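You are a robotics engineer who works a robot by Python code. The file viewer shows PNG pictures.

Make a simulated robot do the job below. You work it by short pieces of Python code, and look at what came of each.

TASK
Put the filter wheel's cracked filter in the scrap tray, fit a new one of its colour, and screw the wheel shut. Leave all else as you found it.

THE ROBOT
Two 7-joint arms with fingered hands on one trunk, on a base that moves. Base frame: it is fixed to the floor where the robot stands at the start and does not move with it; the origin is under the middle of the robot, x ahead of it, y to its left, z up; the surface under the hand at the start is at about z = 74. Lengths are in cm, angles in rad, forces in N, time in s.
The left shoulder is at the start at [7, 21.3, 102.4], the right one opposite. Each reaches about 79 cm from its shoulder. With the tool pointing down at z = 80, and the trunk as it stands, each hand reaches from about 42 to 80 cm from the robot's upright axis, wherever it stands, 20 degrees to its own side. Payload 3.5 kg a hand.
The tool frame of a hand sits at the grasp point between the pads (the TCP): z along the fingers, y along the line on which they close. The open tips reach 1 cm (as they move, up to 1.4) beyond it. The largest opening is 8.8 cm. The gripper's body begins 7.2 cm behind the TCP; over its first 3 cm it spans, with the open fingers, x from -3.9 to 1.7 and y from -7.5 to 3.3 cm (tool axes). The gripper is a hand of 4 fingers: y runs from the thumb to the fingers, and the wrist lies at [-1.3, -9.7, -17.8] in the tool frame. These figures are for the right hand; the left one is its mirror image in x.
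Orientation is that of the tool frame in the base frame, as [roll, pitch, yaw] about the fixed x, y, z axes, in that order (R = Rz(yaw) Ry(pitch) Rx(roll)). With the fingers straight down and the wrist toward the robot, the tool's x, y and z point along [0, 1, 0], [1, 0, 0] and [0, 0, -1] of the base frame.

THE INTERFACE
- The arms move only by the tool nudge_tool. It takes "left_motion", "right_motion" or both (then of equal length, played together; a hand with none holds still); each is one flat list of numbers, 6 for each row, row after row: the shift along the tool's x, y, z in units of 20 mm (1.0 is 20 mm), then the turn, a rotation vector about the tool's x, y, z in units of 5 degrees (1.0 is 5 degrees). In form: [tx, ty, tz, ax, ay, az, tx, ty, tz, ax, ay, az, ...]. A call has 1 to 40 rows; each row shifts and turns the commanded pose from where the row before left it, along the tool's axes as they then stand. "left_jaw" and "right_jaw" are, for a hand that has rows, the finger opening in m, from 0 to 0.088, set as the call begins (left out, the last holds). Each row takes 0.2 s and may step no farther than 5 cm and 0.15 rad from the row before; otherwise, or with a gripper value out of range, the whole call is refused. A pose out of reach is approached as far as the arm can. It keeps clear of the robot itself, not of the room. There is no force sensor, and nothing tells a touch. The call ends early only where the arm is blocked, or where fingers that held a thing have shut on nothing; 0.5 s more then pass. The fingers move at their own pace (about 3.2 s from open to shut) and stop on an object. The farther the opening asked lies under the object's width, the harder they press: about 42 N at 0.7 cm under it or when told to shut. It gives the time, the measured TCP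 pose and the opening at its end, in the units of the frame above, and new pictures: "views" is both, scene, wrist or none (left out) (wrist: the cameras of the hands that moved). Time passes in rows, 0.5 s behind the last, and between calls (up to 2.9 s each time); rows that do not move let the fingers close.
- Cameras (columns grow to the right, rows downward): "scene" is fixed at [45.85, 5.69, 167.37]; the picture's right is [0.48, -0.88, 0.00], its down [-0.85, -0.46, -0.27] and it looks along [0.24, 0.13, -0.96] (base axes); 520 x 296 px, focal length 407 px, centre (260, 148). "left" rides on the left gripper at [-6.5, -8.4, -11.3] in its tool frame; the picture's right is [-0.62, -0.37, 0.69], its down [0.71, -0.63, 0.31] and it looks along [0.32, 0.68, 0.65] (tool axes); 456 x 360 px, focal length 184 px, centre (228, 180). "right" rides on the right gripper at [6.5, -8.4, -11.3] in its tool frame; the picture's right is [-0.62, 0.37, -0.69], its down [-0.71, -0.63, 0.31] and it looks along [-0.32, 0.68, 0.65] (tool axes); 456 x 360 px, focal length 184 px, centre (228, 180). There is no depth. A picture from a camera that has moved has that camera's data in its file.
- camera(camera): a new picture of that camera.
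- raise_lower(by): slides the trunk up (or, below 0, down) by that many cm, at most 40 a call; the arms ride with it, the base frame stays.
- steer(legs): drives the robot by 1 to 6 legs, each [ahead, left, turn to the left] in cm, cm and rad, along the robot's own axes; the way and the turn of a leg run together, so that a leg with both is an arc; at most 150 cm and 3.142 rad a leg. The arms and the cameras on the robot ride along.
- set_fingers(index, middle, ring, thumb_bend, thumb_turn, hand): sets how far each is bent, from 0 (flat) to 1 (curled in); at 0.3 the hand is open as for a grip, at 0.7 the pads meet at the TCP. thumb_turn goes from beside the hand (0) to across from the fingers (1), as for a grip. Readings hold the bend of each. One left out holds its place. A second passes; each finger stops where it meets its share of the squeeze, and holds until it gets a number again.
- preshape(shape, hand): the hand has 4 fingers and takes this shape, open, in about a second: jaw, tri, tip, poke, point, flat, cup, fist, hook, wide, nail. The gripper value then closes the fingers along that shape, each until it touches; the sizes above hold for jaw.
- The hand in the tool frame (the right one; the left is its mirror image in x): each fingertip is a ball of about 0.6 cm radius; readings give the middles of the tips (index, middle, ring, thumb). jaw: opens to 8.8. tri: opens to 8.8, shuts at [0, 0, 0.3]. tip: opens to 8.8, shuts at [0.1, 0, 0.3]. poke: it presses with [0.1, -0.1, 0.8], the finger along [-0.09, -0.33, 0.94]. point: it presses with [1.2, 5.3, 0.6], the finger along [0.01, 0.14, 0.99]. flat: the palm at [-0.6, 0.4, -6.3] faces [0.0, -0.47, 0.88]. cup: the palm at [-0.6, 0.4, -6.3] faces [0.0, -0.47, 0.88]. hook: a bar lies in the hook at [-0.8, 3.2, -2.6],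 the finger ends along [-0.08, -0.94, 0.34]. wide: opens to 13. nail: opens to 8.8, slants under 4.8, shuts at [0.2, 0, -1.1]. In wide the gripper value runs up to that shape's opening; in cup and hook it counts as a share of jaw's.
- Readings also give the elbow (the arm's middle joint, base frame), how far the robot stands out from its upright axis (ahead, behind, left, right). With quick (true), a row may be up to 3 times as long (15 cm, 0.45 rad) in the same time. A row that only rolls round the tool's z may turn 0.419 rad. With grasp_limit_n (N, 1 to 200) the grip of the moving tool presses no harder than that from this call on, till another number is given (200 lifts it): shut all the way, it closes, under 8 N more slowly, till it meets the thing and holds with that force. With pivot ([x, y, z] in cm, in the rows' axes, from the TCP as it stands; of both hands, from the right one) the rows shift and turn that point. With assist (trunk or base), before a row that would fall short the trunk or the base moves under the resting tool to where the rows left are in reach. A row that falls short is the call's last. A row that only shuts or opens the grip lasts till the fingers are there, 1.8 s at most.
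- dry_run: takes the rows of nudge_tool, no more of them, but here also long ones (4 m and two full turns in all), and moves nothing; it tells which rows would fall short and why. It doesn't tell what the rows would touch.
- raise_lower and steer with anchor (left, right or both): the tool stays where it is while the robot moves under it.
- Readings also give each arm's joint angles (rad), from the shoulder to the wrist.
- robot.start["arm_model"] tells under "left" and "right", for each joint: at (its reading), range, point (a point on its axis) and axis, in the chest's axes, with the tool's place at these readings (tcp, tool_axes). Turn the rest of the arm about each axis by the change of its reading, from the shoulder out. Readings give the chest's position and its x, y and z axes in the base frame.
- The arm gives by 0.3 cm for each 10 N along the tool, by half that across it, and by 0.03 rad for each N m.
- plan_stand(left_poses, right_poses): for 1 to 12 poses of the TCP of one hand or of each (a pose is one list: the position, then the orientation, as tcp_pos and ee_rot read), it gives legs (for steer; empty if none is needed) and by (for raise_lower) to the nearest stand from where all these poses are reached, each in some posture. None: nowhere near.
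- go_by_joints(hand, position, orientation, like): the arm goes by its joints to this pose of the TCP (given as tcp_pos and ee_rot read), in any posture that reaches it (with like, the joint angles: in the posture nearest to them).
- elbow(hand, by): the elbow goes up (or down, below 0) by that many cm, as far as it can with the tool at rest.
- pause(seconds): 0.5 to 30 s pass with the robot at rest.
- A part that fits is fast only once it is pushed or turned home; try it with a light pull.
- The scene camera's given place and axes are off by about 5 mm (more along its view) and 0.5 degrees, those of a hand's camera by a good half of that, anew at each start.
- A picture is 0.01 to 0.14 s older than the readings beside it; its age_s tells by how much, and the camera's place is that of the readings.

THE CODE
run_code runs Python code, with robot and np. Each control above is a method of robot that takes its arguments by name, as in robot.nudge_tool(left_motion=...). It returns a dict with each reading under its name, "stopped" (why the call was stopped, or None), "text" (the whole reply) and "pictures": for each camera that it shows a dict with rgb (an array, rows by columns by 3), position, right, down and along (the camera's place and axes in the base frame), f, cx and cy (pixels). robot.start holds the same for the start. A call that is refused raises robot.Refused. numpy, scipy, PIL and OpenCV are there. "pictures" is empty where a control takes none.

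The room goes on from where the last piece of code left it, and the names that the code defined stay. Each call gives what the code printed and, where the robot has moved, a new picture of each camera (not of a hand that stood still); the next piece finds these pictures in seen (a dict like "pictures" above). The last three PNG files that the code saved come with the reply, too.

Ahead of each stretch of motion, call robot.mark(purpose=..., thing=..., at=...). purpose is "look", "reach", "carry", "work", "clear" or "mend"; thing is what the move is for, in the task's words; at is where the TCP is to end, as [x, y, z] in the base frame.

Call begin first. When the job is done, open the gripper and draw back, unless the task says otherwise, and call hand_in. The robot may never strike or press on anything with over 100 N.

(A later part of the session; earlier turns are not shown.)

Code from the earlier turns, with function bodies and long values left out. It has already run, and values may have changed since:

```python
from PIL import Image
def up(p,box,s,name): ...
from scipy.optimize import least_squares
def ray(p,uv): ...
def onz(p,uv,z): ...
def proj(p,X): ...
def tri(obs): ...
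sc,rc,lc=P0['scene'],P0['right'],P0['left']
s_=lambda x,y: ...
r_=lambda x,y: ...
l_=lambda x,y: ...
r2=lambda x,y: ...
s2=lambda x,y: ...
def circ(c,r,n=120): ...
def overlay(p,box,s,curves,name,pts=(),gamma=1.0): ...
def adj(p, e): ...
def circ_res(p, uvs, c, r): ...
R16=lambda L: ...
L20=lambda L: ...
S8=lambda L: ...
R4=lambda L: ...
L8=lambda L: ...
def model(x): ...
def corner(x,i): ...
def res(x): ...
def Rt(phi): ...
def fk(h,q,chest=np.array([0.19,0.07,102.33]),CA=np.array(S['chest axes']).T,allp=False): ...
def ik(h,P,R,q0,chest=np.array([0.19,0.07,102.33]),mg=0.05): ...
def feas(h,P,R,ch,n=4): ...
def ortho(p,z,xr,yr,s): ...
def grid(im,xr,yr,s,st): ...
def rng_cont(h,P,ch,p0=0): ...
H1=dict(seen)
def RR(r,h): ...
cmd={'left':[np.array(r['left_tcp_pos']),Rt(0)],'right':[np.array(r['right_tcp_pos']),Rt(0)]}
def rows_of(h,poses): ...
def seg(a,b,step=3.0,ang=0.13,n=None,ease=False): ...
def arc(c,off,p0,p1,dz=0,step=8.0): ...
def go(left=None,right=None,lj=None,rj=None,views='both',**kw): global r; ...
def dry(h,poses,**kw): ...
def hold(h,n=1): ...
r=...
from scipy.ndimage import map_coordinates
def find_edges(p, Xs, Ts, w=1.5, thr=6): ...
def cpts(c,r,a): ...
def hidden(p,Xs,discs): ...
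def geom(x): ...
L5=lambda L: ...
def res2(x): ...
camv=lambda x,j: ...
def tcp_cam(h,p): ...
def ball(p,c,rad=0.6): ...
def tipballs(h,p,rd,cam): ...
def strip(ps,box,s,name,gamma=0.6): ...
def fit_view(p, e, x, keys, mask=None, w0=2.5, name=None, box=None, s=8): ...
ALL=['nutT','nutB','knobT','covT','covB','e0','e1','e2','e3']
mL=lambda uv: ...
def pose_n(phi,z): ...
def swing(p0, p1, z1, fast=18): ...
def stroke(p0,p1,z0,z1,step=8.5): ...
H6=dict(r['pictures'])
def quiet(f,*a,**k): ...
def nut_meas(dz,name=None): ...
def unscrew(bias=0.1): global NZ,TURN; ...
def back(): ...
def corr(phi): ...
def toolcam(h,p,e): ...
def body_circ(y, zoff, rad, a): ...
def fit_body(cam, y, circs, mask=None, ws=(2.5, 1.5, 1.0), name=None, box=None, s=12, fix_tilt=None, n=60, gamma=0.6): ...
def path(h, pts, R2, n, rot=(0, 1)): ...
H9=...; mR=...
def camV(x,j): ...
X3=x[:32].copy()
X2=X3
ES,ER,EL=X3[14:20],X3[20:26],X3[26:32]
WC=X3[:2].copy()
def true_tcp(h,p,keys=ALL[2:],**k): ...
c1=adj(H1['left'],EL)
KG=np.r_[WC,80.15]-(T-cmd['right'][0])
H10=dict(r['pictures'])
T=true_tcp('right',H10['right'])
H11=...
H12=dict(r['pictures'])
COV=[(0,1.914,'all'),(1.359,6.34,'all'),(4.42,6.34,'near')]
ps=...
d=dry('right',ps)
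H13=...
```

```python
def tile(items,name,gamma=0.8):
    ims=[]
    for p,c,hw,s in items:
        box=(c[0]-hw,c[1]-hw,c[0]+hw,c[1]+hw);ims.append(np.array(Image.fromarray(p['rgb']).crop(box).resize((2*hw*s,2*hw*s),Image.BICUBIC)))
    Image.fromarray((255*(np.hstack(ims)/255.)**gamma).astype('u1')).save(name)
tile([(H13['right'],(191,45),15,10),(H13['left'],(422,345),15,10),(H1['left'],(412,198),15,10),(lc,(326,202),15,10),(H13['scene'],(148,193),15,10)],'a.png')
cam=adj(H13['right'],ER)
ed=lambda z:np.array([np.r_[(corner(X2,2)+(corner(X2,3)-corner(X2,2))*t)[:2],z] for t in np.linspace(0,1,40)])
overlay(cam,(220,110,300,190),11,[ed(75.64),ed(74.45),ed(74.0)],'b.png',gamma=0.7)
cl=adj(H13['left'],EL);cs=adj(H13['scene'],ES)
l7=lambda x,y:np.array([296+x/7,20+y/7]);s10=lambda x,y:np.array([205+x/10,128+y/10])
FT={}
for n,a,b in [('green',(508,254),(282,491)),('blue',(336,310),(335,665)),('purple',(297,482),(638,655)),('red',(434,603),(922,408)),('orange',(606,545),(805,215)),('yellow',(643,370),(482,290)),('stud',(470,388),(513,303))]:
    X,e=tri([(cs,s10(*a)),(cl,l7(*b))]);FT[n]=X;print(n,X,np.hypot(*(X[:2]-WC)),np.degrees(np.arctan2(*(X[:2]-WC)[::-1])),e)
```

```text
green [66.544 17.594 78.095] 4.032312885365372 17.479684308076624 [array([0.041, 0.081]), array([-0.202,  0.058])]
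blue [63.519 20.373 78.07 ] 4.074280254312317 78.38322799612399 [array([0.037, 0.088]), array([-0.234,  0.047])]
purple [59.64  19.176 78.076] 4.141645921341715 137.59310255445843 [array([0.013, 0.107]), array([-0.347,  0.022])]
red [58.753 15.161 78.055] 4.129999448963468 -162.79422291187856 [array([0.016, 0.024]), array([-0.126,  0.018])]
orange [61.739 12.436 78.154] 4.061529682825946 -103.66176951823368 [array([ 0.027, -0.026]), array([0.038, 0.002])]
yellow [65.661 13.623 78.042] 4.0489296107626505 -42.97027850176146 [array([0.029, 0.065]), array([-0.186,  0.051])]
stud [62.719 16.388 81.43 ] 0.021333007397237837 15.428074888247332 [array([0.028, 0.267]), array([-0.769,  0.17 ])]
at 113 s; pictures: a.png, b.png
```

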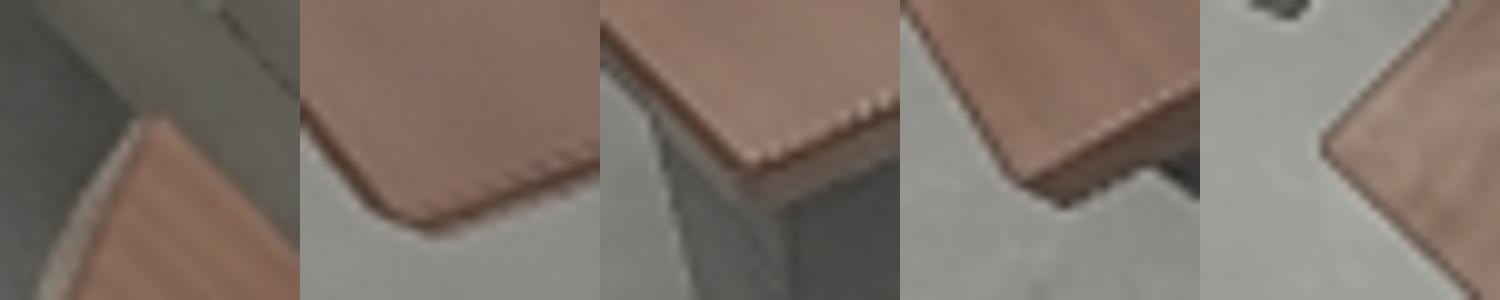

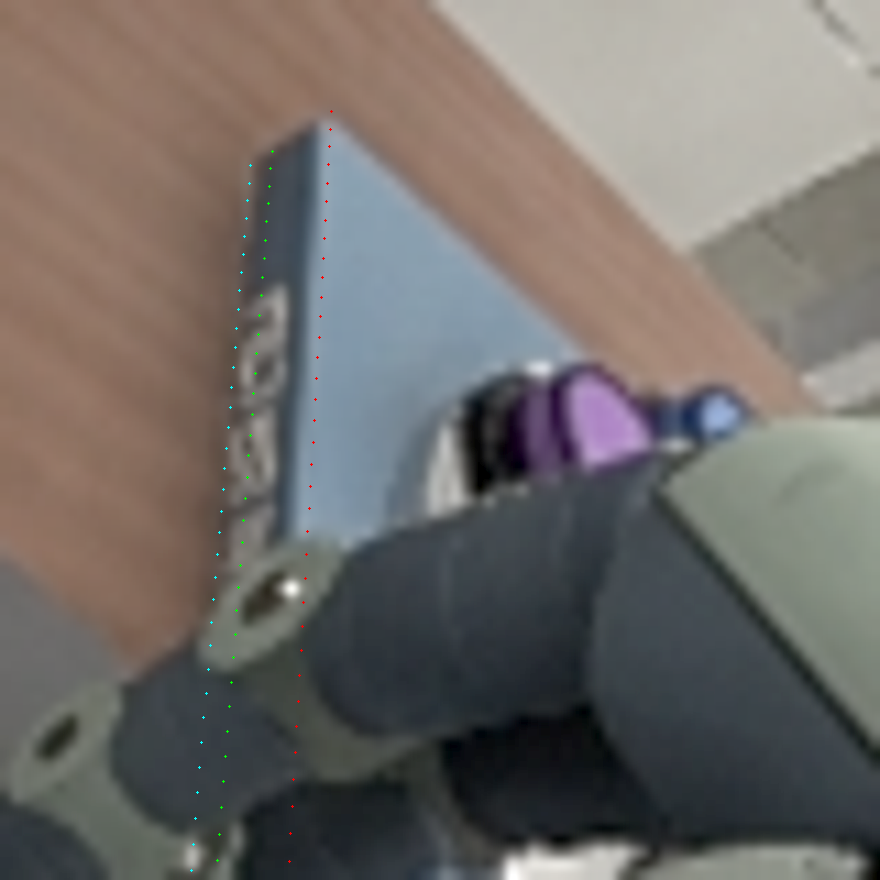

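```python
t_=lambda c,x,y:np.array([c[0]-15+x/10,c[1]-15+y/10])
print(tri([(adj(H13['right'],ER),t_((191,45),156,113)),(cl,t_((422,345),105,222)),(adj(H1['left'],EL),t_((412,198),150,168)),(adj(lc,EL),t_((326,202),118,186)),(cs,t_((148,193),122,148))]))
print(tri([(adj(H13['right'],ER),t_((191,45),156,113)),(cs,t_((148,193),122,148))]))
print(tri([(adj(H13['right'],ER),np.array([220+326/11,110+120/11])),(cs,s10(28,470))]),corner(X2,3))
print(tri([(adj(H13['right'],ER),np.array([220+253/11,110+160/11])),(cs,s10(27,476))]))
```

```text
(array([46.798, 36.154, 73.674]), [array([0.033, 0.42 ]), array([-0.571,  0.63 ]), array([-0.342, -0.135]), array([ 0.294, -0.464]), array([-0.34 ,  0.233])])
(array([46.824, 36.127, 73.716]), [array([0.32 , 0.439]), array([-0.229,  0.163])])
(array([57.295, 25.198, 75.412]), [array([0.097, 0.188]), array([-0.124,  0.01 ])]) [57.124 25.154 75.637]
(array([57.362, 25.453, 73.882]), [array([0.029, 0.041]), array([-0.013, -0.013])])
at 113 s; pictures: none, as the robot has not moved
```

```python
robot.mark(purpose='carry',thing="filter wheel's cover",at=[46.4,8.1,78.1])
go(right=[(np.array([46.4,8.1,z]),Rt(55)) for z in (78.6,78.35,78.1)])
H14=dict(r['pictures'])
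y=fit_body(toolcam('right',H14['right'],ER),[0,0,0,0,0],COV,mR,name='a.png',box=(60,130,280,340),s=4,n=100);print(y[:3],np.degrees(y[3:]),tcp_cam('right',H14['right'])[0])
X,e=tri([(adj(H11['right'],ER),(204.4,238.6)),(adj(H11['left'],EL),(413.8,48.8))]);Pt,Rr=tcp_cam('right',H11['right']);print('thumb screw',Rr.T@(X-Pt),e)
X,e=tri([(adj(H11['right'],ER),(60+826/5,140+184/5)),(adj(H11['left'],EL),(300+235/6,530/6))]);print('index dip',Rr.T@(X-Pt),e)
c=onz(cl,l7(642,653),78.08)
overlay(cl,(360,92,420,142),18,[circ(c,1.2),circ(c,1.4),circ(c-[0,0,0.4],1.45),circ(c-[0,0,0.9],1.45),circ(c-[0,0,1.15],1.8),circ(c-[0,0,1.6],1.8)],'b.png',gamma=0.45)
```

```text
right t 114.1 stop None cmd [46.4  8.1 78.1] err [ 0.04 -0.12  0.17] rot [ 0.108 -0.006 -0.214] gap 2.84 tips [[0.65, 2.11, 0.28], [-0.75, 2.01, 0.31], [-2.07, -0.29, -5.61], [0.05, -2.23, 0.18]]
[ 0.098  0.098 -0.022] [0.465 0.02 ] [46.549  7.959 78.251]
thumb screw [ 0.693 -2.905 -1.302] [array([ 1.549, -0.111]), array([0.867, 0.792])]
index dip [ 1.404  2.954 -0.684] [array([1.215, 0.027]), array([0.585, 0.778])]
at 114 s; pictures: scene, right, a.png, b.png
```

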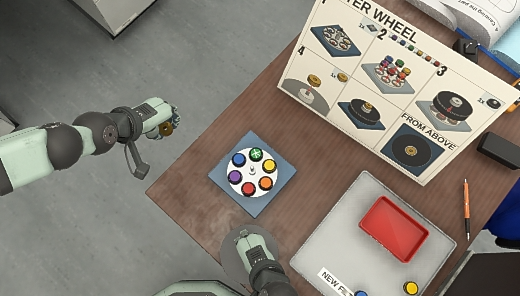

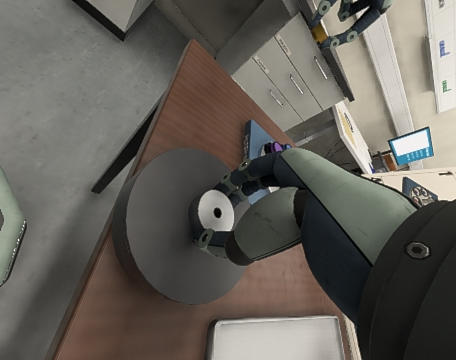

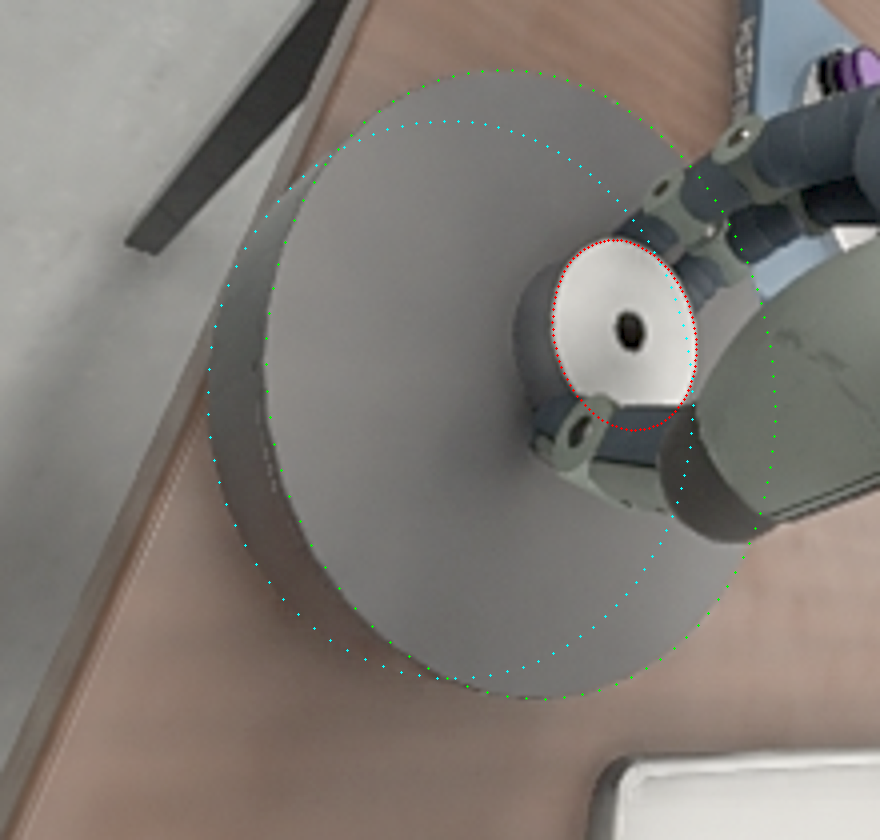

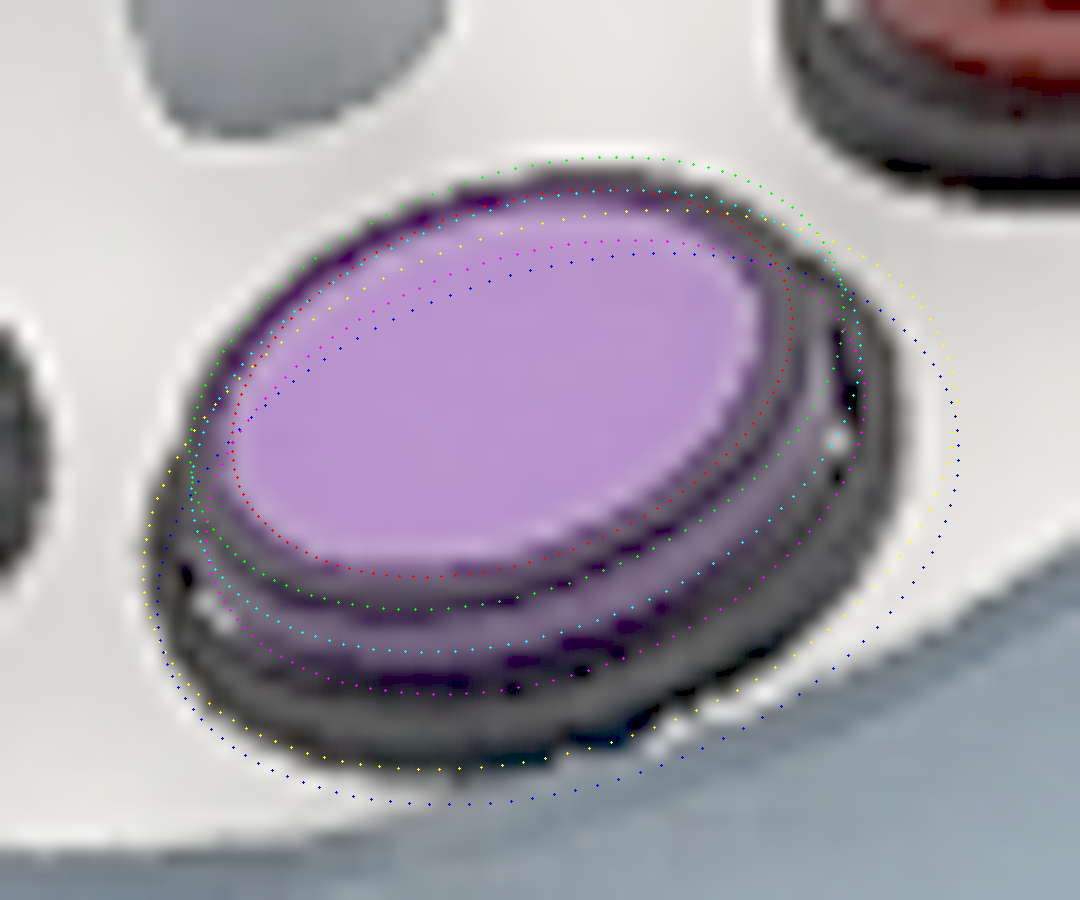

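```python
robot.mark(purpose='clear',thing="filter wheel's cover",at=[46.4,8.1,80.6])
go(right=hold('right')+[(np.array([46.4,8.1,z]),Rt(55)) for z in (78.6,79.5,80.6)],rj=5.0,views='wrist')
H15=dict(r['pictures'])
y=fit_body(adj(H15['right'],ER),[46.5,8.05,78.27,0,0],[(-a,b,c) for a,b,c in COV],mR,n=100);print('cover',y[:3],np.degrees(y[3:]),tcp_cam('right',H15['right'])[0]);COVP=y[:3]
FG=FT['green'].copy()
robot.mark(purpose='reach',thing="cracked filter",at=[66.55,17.6,77.95])
ps=path('right',[[50,10,84],[62,15.5,85.2],[66.45,17.65,83.3]],Rt(41),14)
d=dry('right',ps+[(np.array([66.45,17.65,77.9]),Rt(41))])
if 'fall short' not in d['text']:
    go(right=ps,rj=3.5)
    H16=dict(r['pictures']);H16['left']=robot.camera(camera='left')['pictures']['left']
    overlay(H16['right'],(100,160,260,290),7,[],'a.png',gamma=0.6)
    overlay(H16['left'],(296,0,456,170),6,[],'b.png',gamma=0.7)
```

```text
right t 117.1 stop None cmd [46.4  8.1 80.6] err [ 0.15  0.05 -0.03] rot [ 0.061  0.027 -0.214] gap 4.88 tips [[0.74, 3.07, 0.31], [-0.71, 3.11, 0.28], [-2.13, -0.65, -4.7], [-0.02, -3.17, 0.16]]
cover [46.555  8.06  78.258] [0.139 0.3  ] [46.567  8.025 80.54 ]
every row is in reach
right fingertips at the last pose, as now bent (base frame): [[68.4, 20.1, 77.6], [69.3, 19.1, 77.6], [67.5, 15.6, 82.6], [64.1, 15.5, 77.7]]
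right t 120.8 stop None cmd [66.45 17.65 83.3 ] err [ 0.04 -0.08  0.08] rot [-0.049  0.23   0.208] gap 3.29 tips [[0.76, 2.27, 0.33], [-0.7, 2.26, 0.4], [-2.13, -0.56, -4.63], [-0.01, -2.4, 0.21]]
at 121 s; pictures: scene, right, a.png, b.png
```

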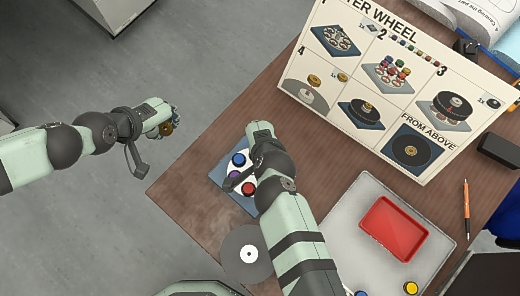

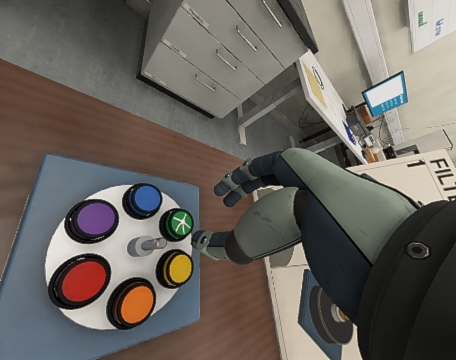

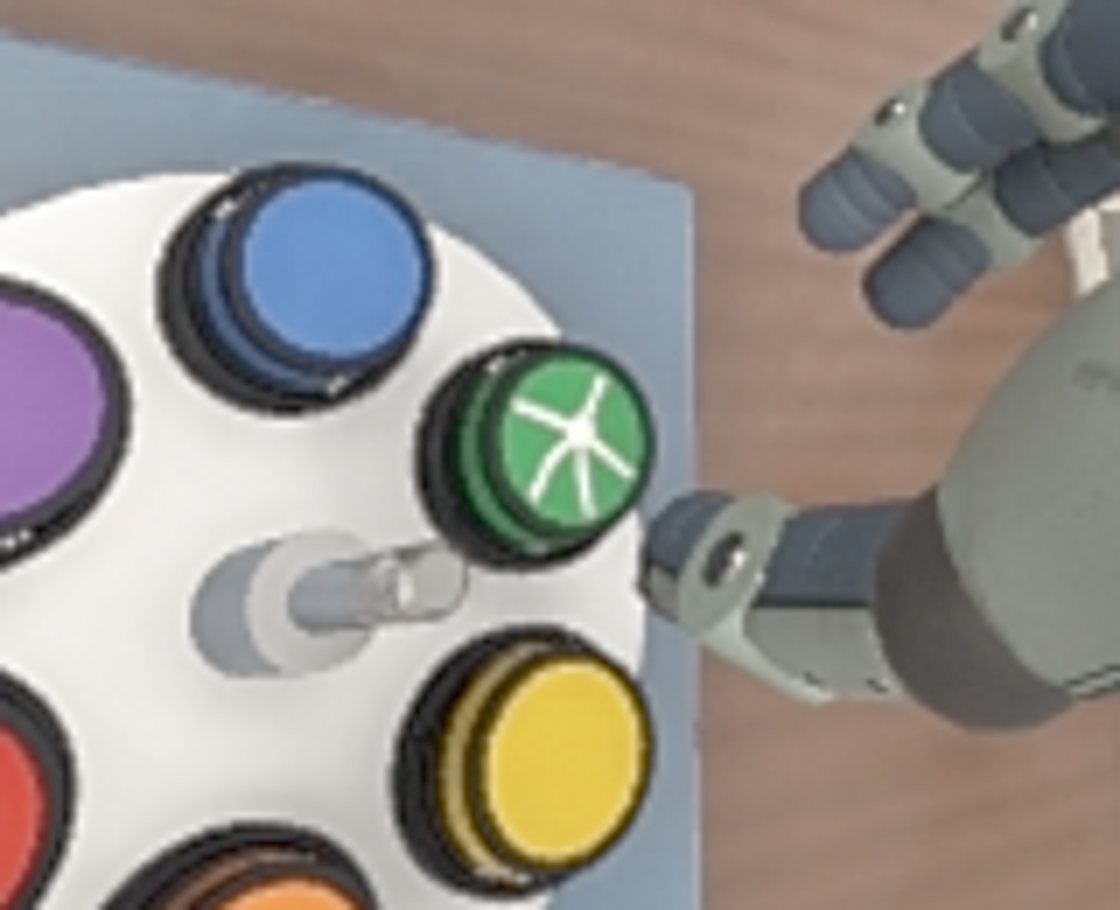

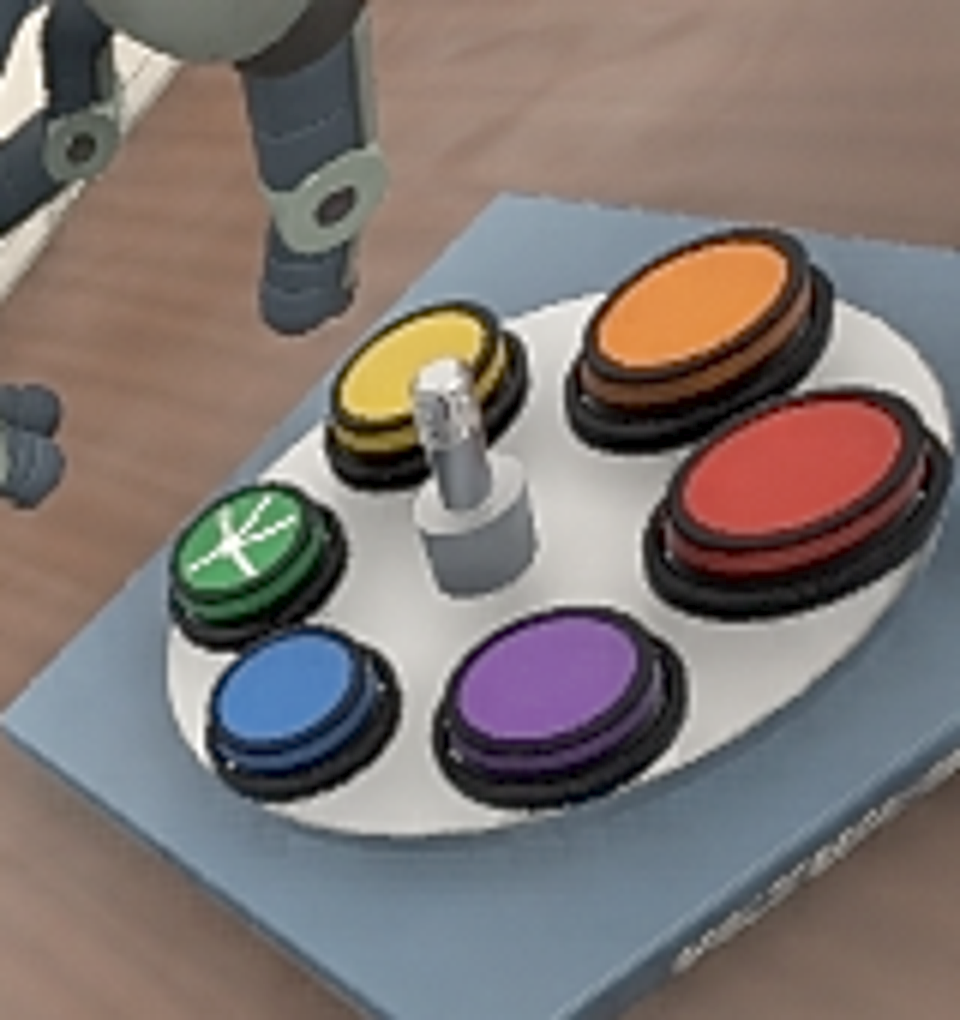

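```python
names=['green','blue','purple','red','orange','yellow']
def shifted(cam,d):
    q=dict(cam);q['position']=cam['position']+d;return q
def prep(p):
    from scipy.ndimage import spline_filter
    if '_sp' not in p:p['_sp']=[spline_filter(p['rgb'][...,k].astype(float)) for k in range(3)]
    return p
def fitgen(cams_f,circs_f,y,prior,ws=(2,1.2,0.8),n=48):
    # cams_f(y)->[(cam,mask)], circs_f(y)->[(centre,r,mode,occluders)]
    a=np.linspace(0,2*np.pi,n,endpoint=False);y=np.array(y,float);y0=y.copy()
    for w in ws:
        E=[];cs_=circs_f(y)
        for j,(cam,mask) in enumerate(cams_f(y)):
            for k,(c,rad,mode,occ) in enumerate(cs_):
                Xs,Ts=cpts(c,rad,a);v=~hidden(cam,Xs,occ)
                f=((Xs-c)*(cam['position']-Xs)).sum(1)/rad/np.linalg.norm((cam['position']-c)[:2])
                if mode=='near':v&=f>0.15
                if mode=='far':v&=f<-0.1
                if mask is not None:v&=~mask(proj(cam,Xs))
                vis=np.where(v)[0]
                if len(vis):
                    idx,uv,nn=find_edges(cam,Xs[vis],Ts[vis],w)
                    if len(idx):E.append((j,k,a[vis[idx]],uv,nn))
        def rs(y):
            cm=cams_f(y);cs_=circs_f(y)
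            e=np.concatenate([((proj(cm[j][0],cpts(cs_[k][0],cs_[k][1],aa)[0])-uv)*nn).sum(1) for j,k,aa,uv,nn in E])/0.3
            return np.r_[np.sign(e)*np.sqrt(np.log1p(e*e)),(y-y0)/prior]
        y=least_squares(rs,y).x
    return y
cr=adj(prep(H16['right']),ER);cl=adj(prep(H13['left']),EL);cl2=adj(prep(H16['left']),EL)
def inner(y):
    tops=[(np.r_[y[2*i:2*i+2],y[12]],y[14]) for i in range(6)];o=[]
    for c,rr in tops:o+=[(c,y[13],'all',[]),(c,rr,'far',[])]
    seats=[(np.r_[WC+y[15]*np.array([np.cos(y[16]+i*np.pi/3),np.sin(y[16]+i*np.pi/3)]),y[17]],y[18]) for i in range(6)]
    o+=[(c,rr,'near',tops) for c,rr in seats]
    o+=[(np.r_[WC,y[17]],y[19],'all',tops+[(c+[0,0,.4],rr) for c,rr in seats]),(np.r_[WC,y[17]],y[20],'near',tops),(np.r_[WC,y[21]],y[20],'near',[])]
    return o
y0=np.r_[np.concatenate([FT[n][:2] for n in names]),78.08,1.15,1.38,4.08,np.radians(17.5),76.5,1.7,5.85,0.9,78.5,np.zeros(9)]
YI=fitgen(lambda y:[(shifted(cr,y[22:25]),None),(shifted(cl,y[25:28]),None),(shifted(cl2,y[28:31]),None)],inner,y0,np.r_[np.ones(22)*.3,np.ones(9)*.08],ws=(1.5,1.5,1.2,0.8))
print(YI[:12].reshape(6,2),YI[12:22],YI[22:]);I=inner(YI);print([c[0] for c in I[12:18]])
T=tcp_cam('right',H16['right'])[0]+YI[22:25];print(T,T-cmd['right'][0])
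overlay(shifted(cr,YI[22:25]),(40,170,220,340),6,[circ(c[0],c[1]) for c in I],'a.png',gamma=0.5)
overlay(shifted(cl,YI[25:28]),(316,30,456,150),7,[circ(c[0],c[1]) for c in I],'b.png',gamma=0.5)
```

```text
[[66.612 17.6  ]
 [63.597 20.373]
 [59.679 19.156]
 [58.775 15.168]
 [61.785 12.394]
 [65.703 13.609]] [78.043  1.137  1.378  4.103  0.301 76.504  1.697  5.742  0.794 78.469] [ 0.071  0.014  0.02  -0.01   0.002 -0.008 -0.013  0.01  -0.007]
[array([66.617, 17.598, 76.504]), array([63.605, 20.384, 76.504]), array([59.686, 19.169, 76.504]), array([58.779, 15.167, 76.504]), array([61.791, 12.381, 76.504]), array([65.71 , 13.596, 76.504])]
[66.683 17.456 83.344] [ 0.233 -0.194  0.044]
at 121 s; pictures: a.png, b.png
```

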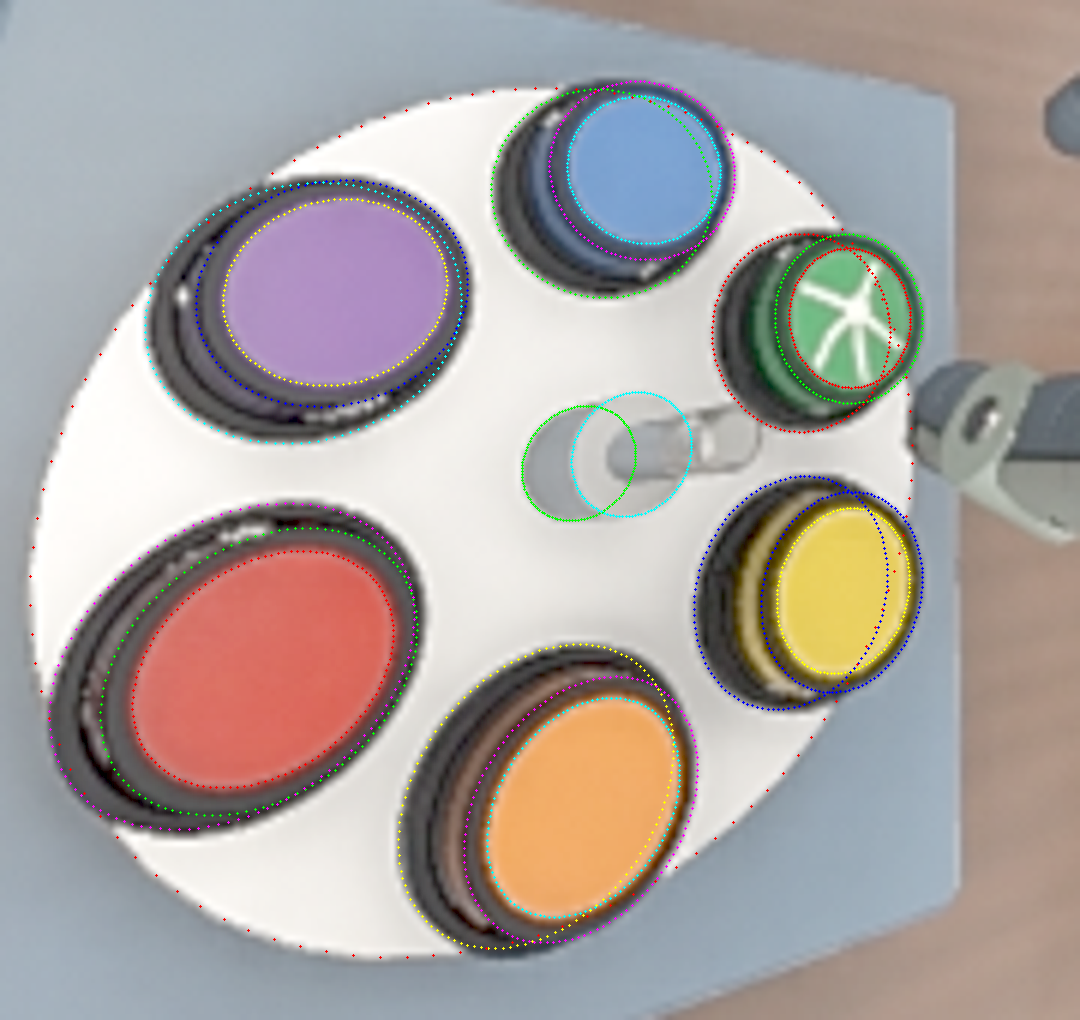

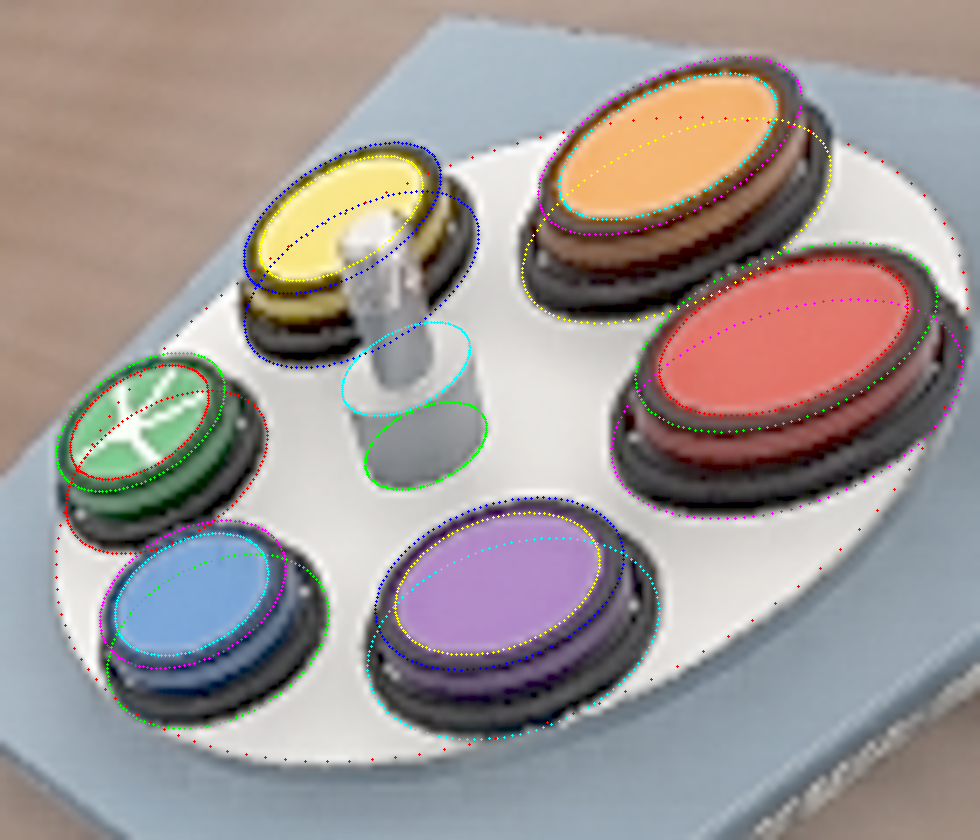

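```python
SEAT=np.array([66.615,17.60])
def loc_inner(h,p,skip_green=True,name=None,box=(40,150,260,340),s=5):
    cam=adj(prep(p),ER if h=='right' else EL);I=inner(YI)
    cs_=[c for k,c in enumerate(I) if not(skip_green and k in(0,1,12))]
    y=fitgen(lambda y:[(shifted(cam,y),mR if h=='right' else mL)],lambda y:cs_,np.zeros(3),np.ones(3)*.15,ws=(2,1.2,0.8))
    if name:overlay(shifted(cam,y),box,s,[circ(c[0],c[1],60) for c in I],name,gamma=0.55)
    return tcp_cam(h,p)[0]+y,shifted(cam,y)
tg=np.r_[SEAT,77.95]-Rt(41)[:,1]*0.03
FGc=tg-(T-cmd['right'][0])
go(right=seg(cmd['right'],(FGc,Rt(41)),n=8,ease=True),rj=3.8,views='wrist')
T,_=loc_inner('right',r['pictures']['right'],name='a.png');print(T,T-tg)
if np.linalg.norm(T-tg)<0.25:
    go(right=hold('right',2),rj=1.2,grasp_limit_n=10)
    H17=dict(r['pictures']);print(loc_inner('right',H17['right'],name='a.png')[0])
    H17['left']=robot.camera(camera='left')['pictures']['left'];overlay(H17['left'],(286,0,456,170),6,[],'b.png',gamma=0.7)
```

```text
right t 122.7 stop None cmd [66.359 17.774 77.906] err [ 0.071 -0.034  0.134] rot [-0.135  0.155  0.207] gap 3.68 tips [[0.69, 2.43, 0.37], [-0.71, 2.45, 0.28], [-2.13, -0.56, -4.63], [0.01, -2.63, 0.27]]
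[66.238 17.597 78.155] [-0.355  0.017  0.205]
at 123 s; pictures: scene, right, a.png
```

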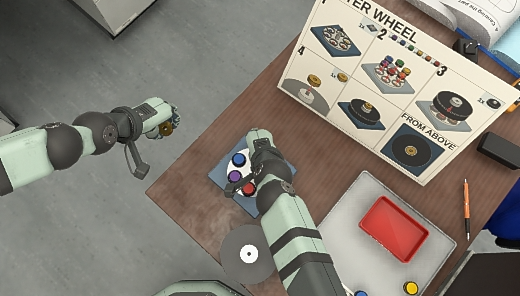

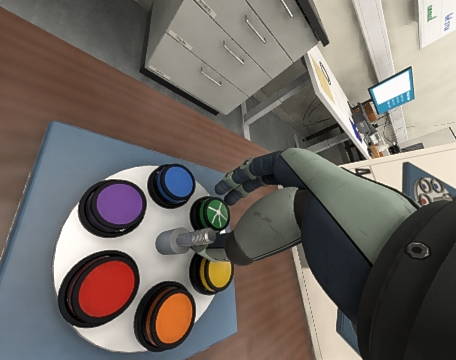

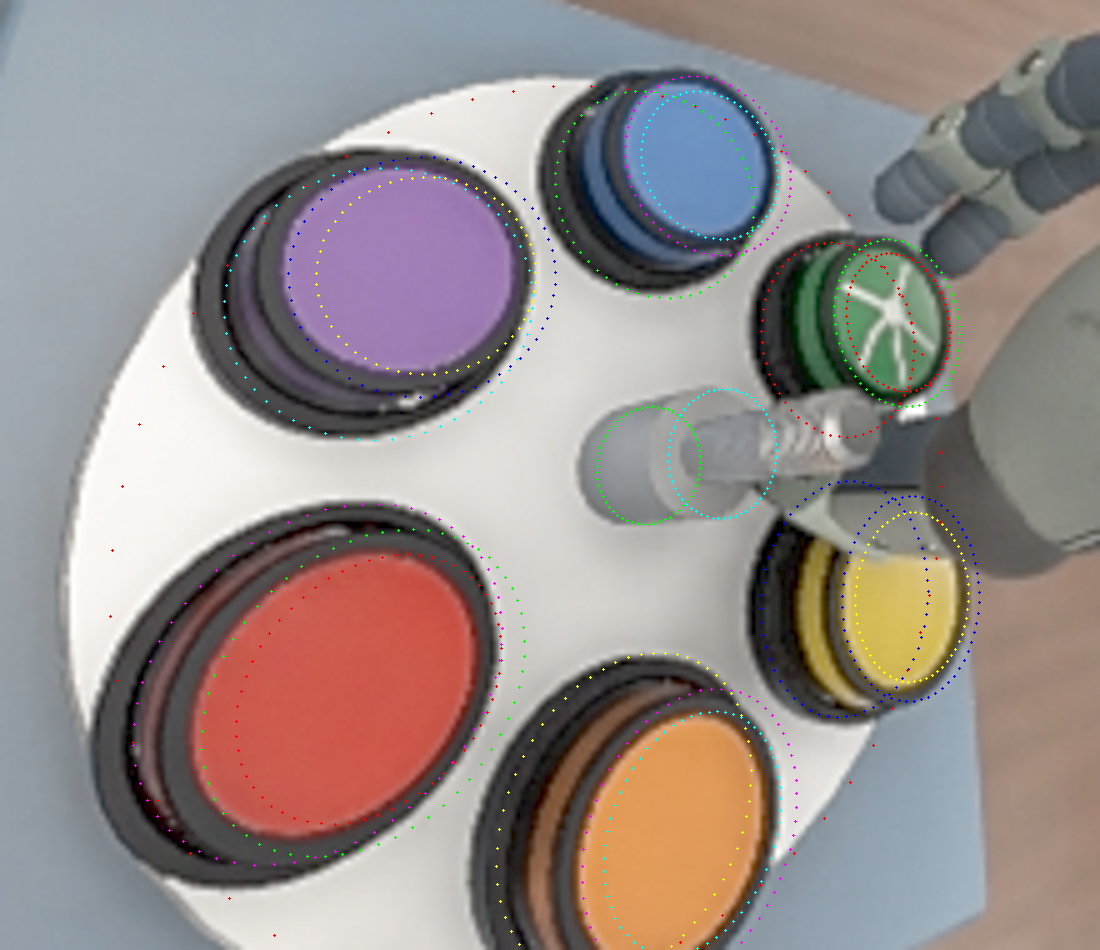

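```python
import itertools
def coarse(cam,cents,rng_=0.5,st=0.1):
    v=cam['rgb'].max(2).astype(float)
    pin=np.vstack([circ(c,1.02,24) for c in cents]);pout=np.vstack([circ(c,1.26,24) for c in cents]);best=(-1e9,None)
    g=np.arange(-rng_,rng_+1e-6,st)
    for d in itertools.product(g,g,g):
        d=np.array(d);f=lambda P:map_coordinates(v,(proj(cam,P-d)-.5)[:,::-1].T,order=1,mode='nearest').mean()
        s=f(pin)-f(pout)-2*d@d
        if s>best[0]:best=(s,d)
    return best[1]
def loc_inner(h,p,skip_green=True,name=None,box=(40,150,260,340),s=5):
    cam=adj(prep(p),ER if h=='right' else EL);I=inner(YI)
    cs_=[c for k,c in enumerate(I) if not(skip_green and k in(0,1,12))]
    d=coarse(cam,[I[k][0] for k in (2,4,6,8)])
    cf=lambda y:shifted(adj(cam,np.r_[0,0,0,y[3:]]),y[:3])
    y=fitgen(lambda y:[(cf(y),mR if h=='right' else mL)],lambda y:cs_,np.r_[d,0,0,0],np.r_[np.ones(3)*.15,np.ones(3)*.002],ws=(1.5,1.2,0.8))
    if name:overlay(cf(y),box,s,[circ(c[0],c[1],60) for c in I],name,gamma=0.55)
    c2=cf(y);tc=toolcam(h,p,ER if h=='right' else EL)
    Rr=np.stack([c2['right'],c2['down'],c2['along']],1)@np.stack([tc['right'],tc['down'],tc['along']],1).T
    return c2['position']-Rr@tc['position'],c2
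T,_=loc_inner('right',r['pictures']['right'],name='a.png');print(T,T-tg,tcp_cam('right',r['pictures']['right'])[0])
```

```text
[66.542 17.526 78.077] [-0.05  -0.054  0.127] [66.199 17.644 78.031]
at 123 s; pictures: a.png
```

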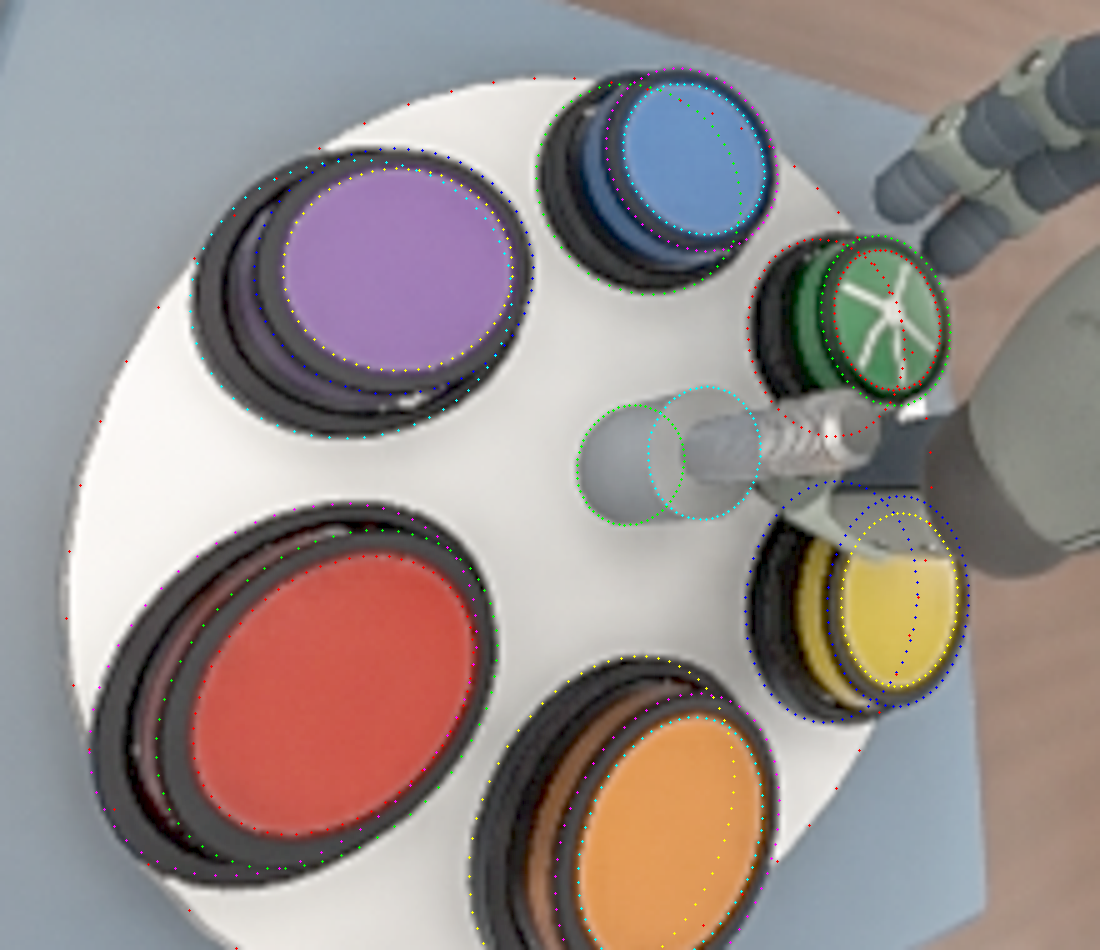

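```python
FGc=cmd['right'][0]+[0.04,0.05,-0.17]
go(right=[(FGc,Rt(41))]*5,rj=1.2,grasp_limit_n=10,views='wrist')
H17=dict(r['pictures']);print(loc_inner('right',H17['right'],name='a.png')[0])
if 1.6<r['right_finger_gap']<2.9:
    robot.mark(purpose='carry',thing="cracked filter",at=[66.3,-17,76.3])
    go(right=[(FGc+[0,0,dz],Rt(41)) for dz in (0.2,0.6,1.2,2.1,3.2,4.3,5.2,5.6)])
    H18=dict(r['pictures']);T,_=loc_inner('right',H18['right'],name='c.png');print(T,T-cmd['right'][0])
    H18['left']=robot.camera(camera='left')['pictures']['left'];overlay(H18['left'],(266,0,456,170),6,[],'b.png',gamma=0.7)
```

```text
right t 124.2 stop None cmd [66.399 17.824 77.736] err [-0.059 -0.114  0.284] rot [-0.06   0.069  0.207] gap 2.31 tips [[0.63, 1.69, 0.31], [-0.65, 1.78, 0.26], [-2.12, -0.63, -5.1], [-0.05, -1.75, 0.22]]
[66.531 17.64  78.008]
right t 126.1 stop None cmd [66.399 17.824 83.336] err [ 0.041 -0.084 -0.086] rot [-0.049  0.23   0.208] gap 2.37 tips [[0.63, 1.69, 0.31], [-0.65, 1.78, 0.26], [-2.05, -0.37, -5.43], [0.01, -1.73, 0.26]]
[66.546 17.606 83.338] [ 0.147 -0.218  0.002]
at 126 s; pictures: scene, right, a.png, c.png, b.png
```

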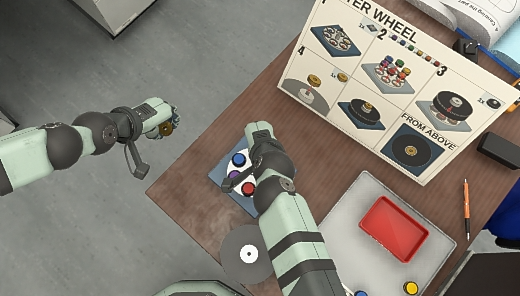

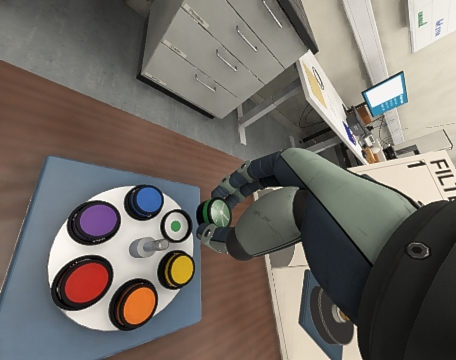

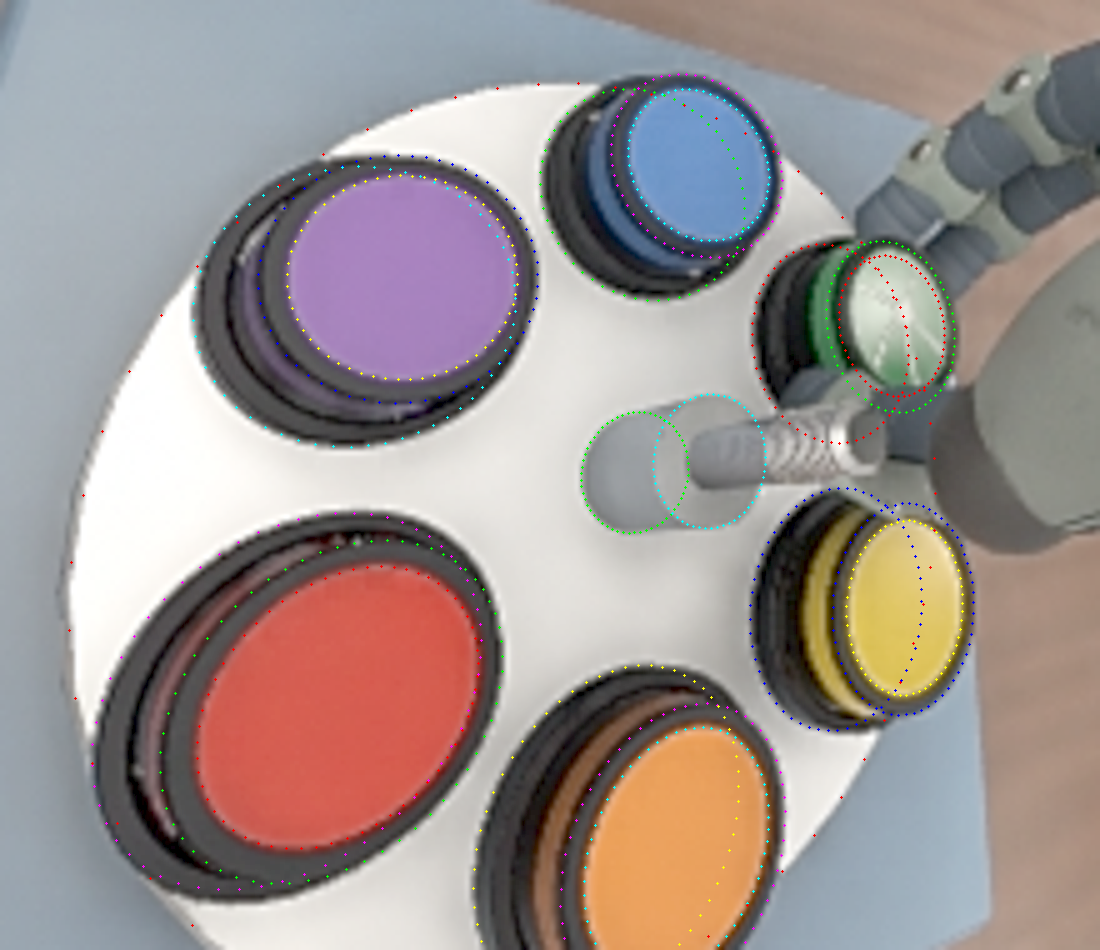

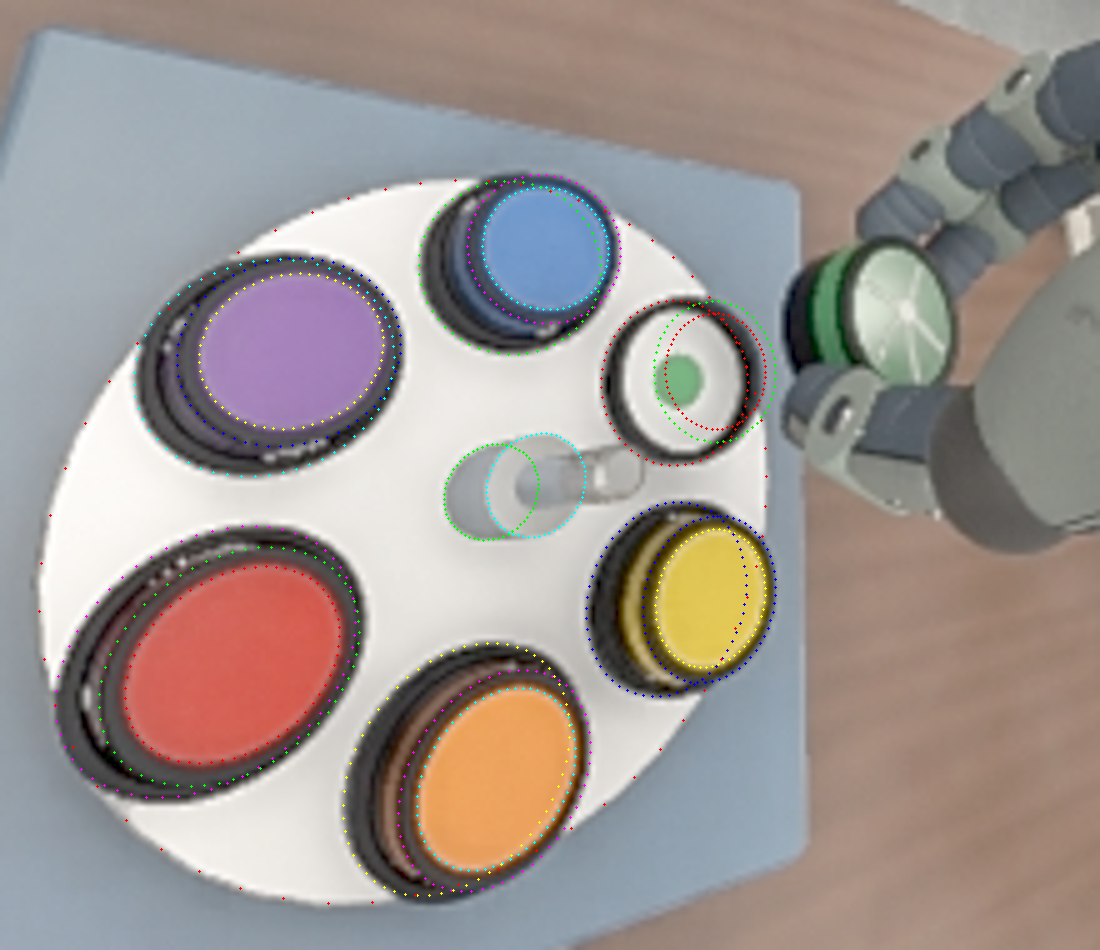

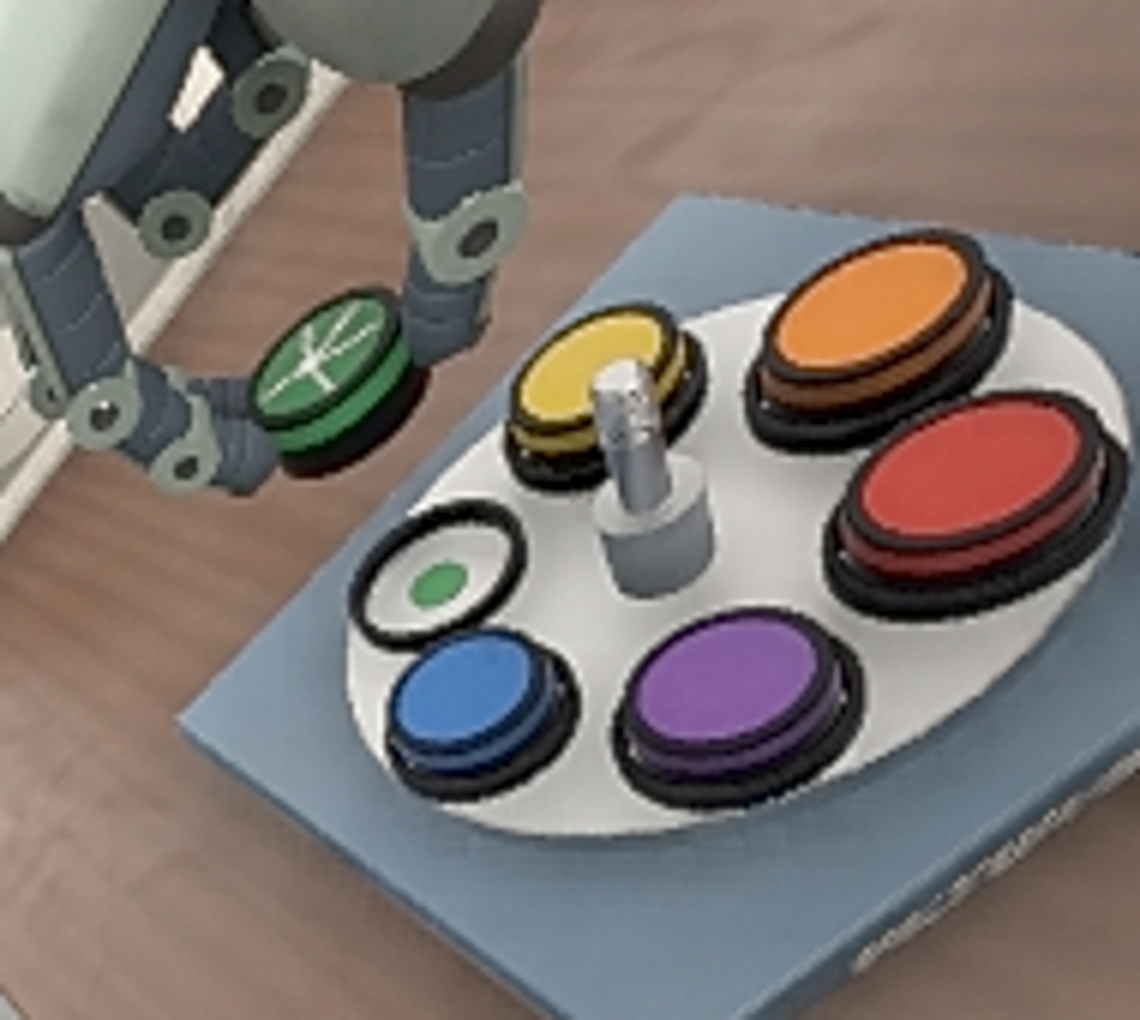

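```python
FIL=[(0,1.137,'all'),(0,1.378,'far'),(1.52,1.378,'near')]
mF=lambda uv:(uv[:,1]>222)
for H in (H17,H18):
    y=fit_body(toolcam('right',H['right'],ER),[0,0,0,0,0],FIL,mF,name='c.png',box=(180,180,250,250),s=10);print(y[:3],np.degrees(y[3:]))
overlay(H6['right'],(150,205,250,335),8,[],'a.png',gamma=0.8)
overlay(H13['scene'],(340,180,440,296),9,[],'b.png',gamma=0.8)
```

```text
[ 0.57  -0.928 -1.264] [-2.506  8.055]
[-0.696  1.03   1.329] [-4.842 -4.745]
at 126 s; pictures: c.png, a.png, b.png
```

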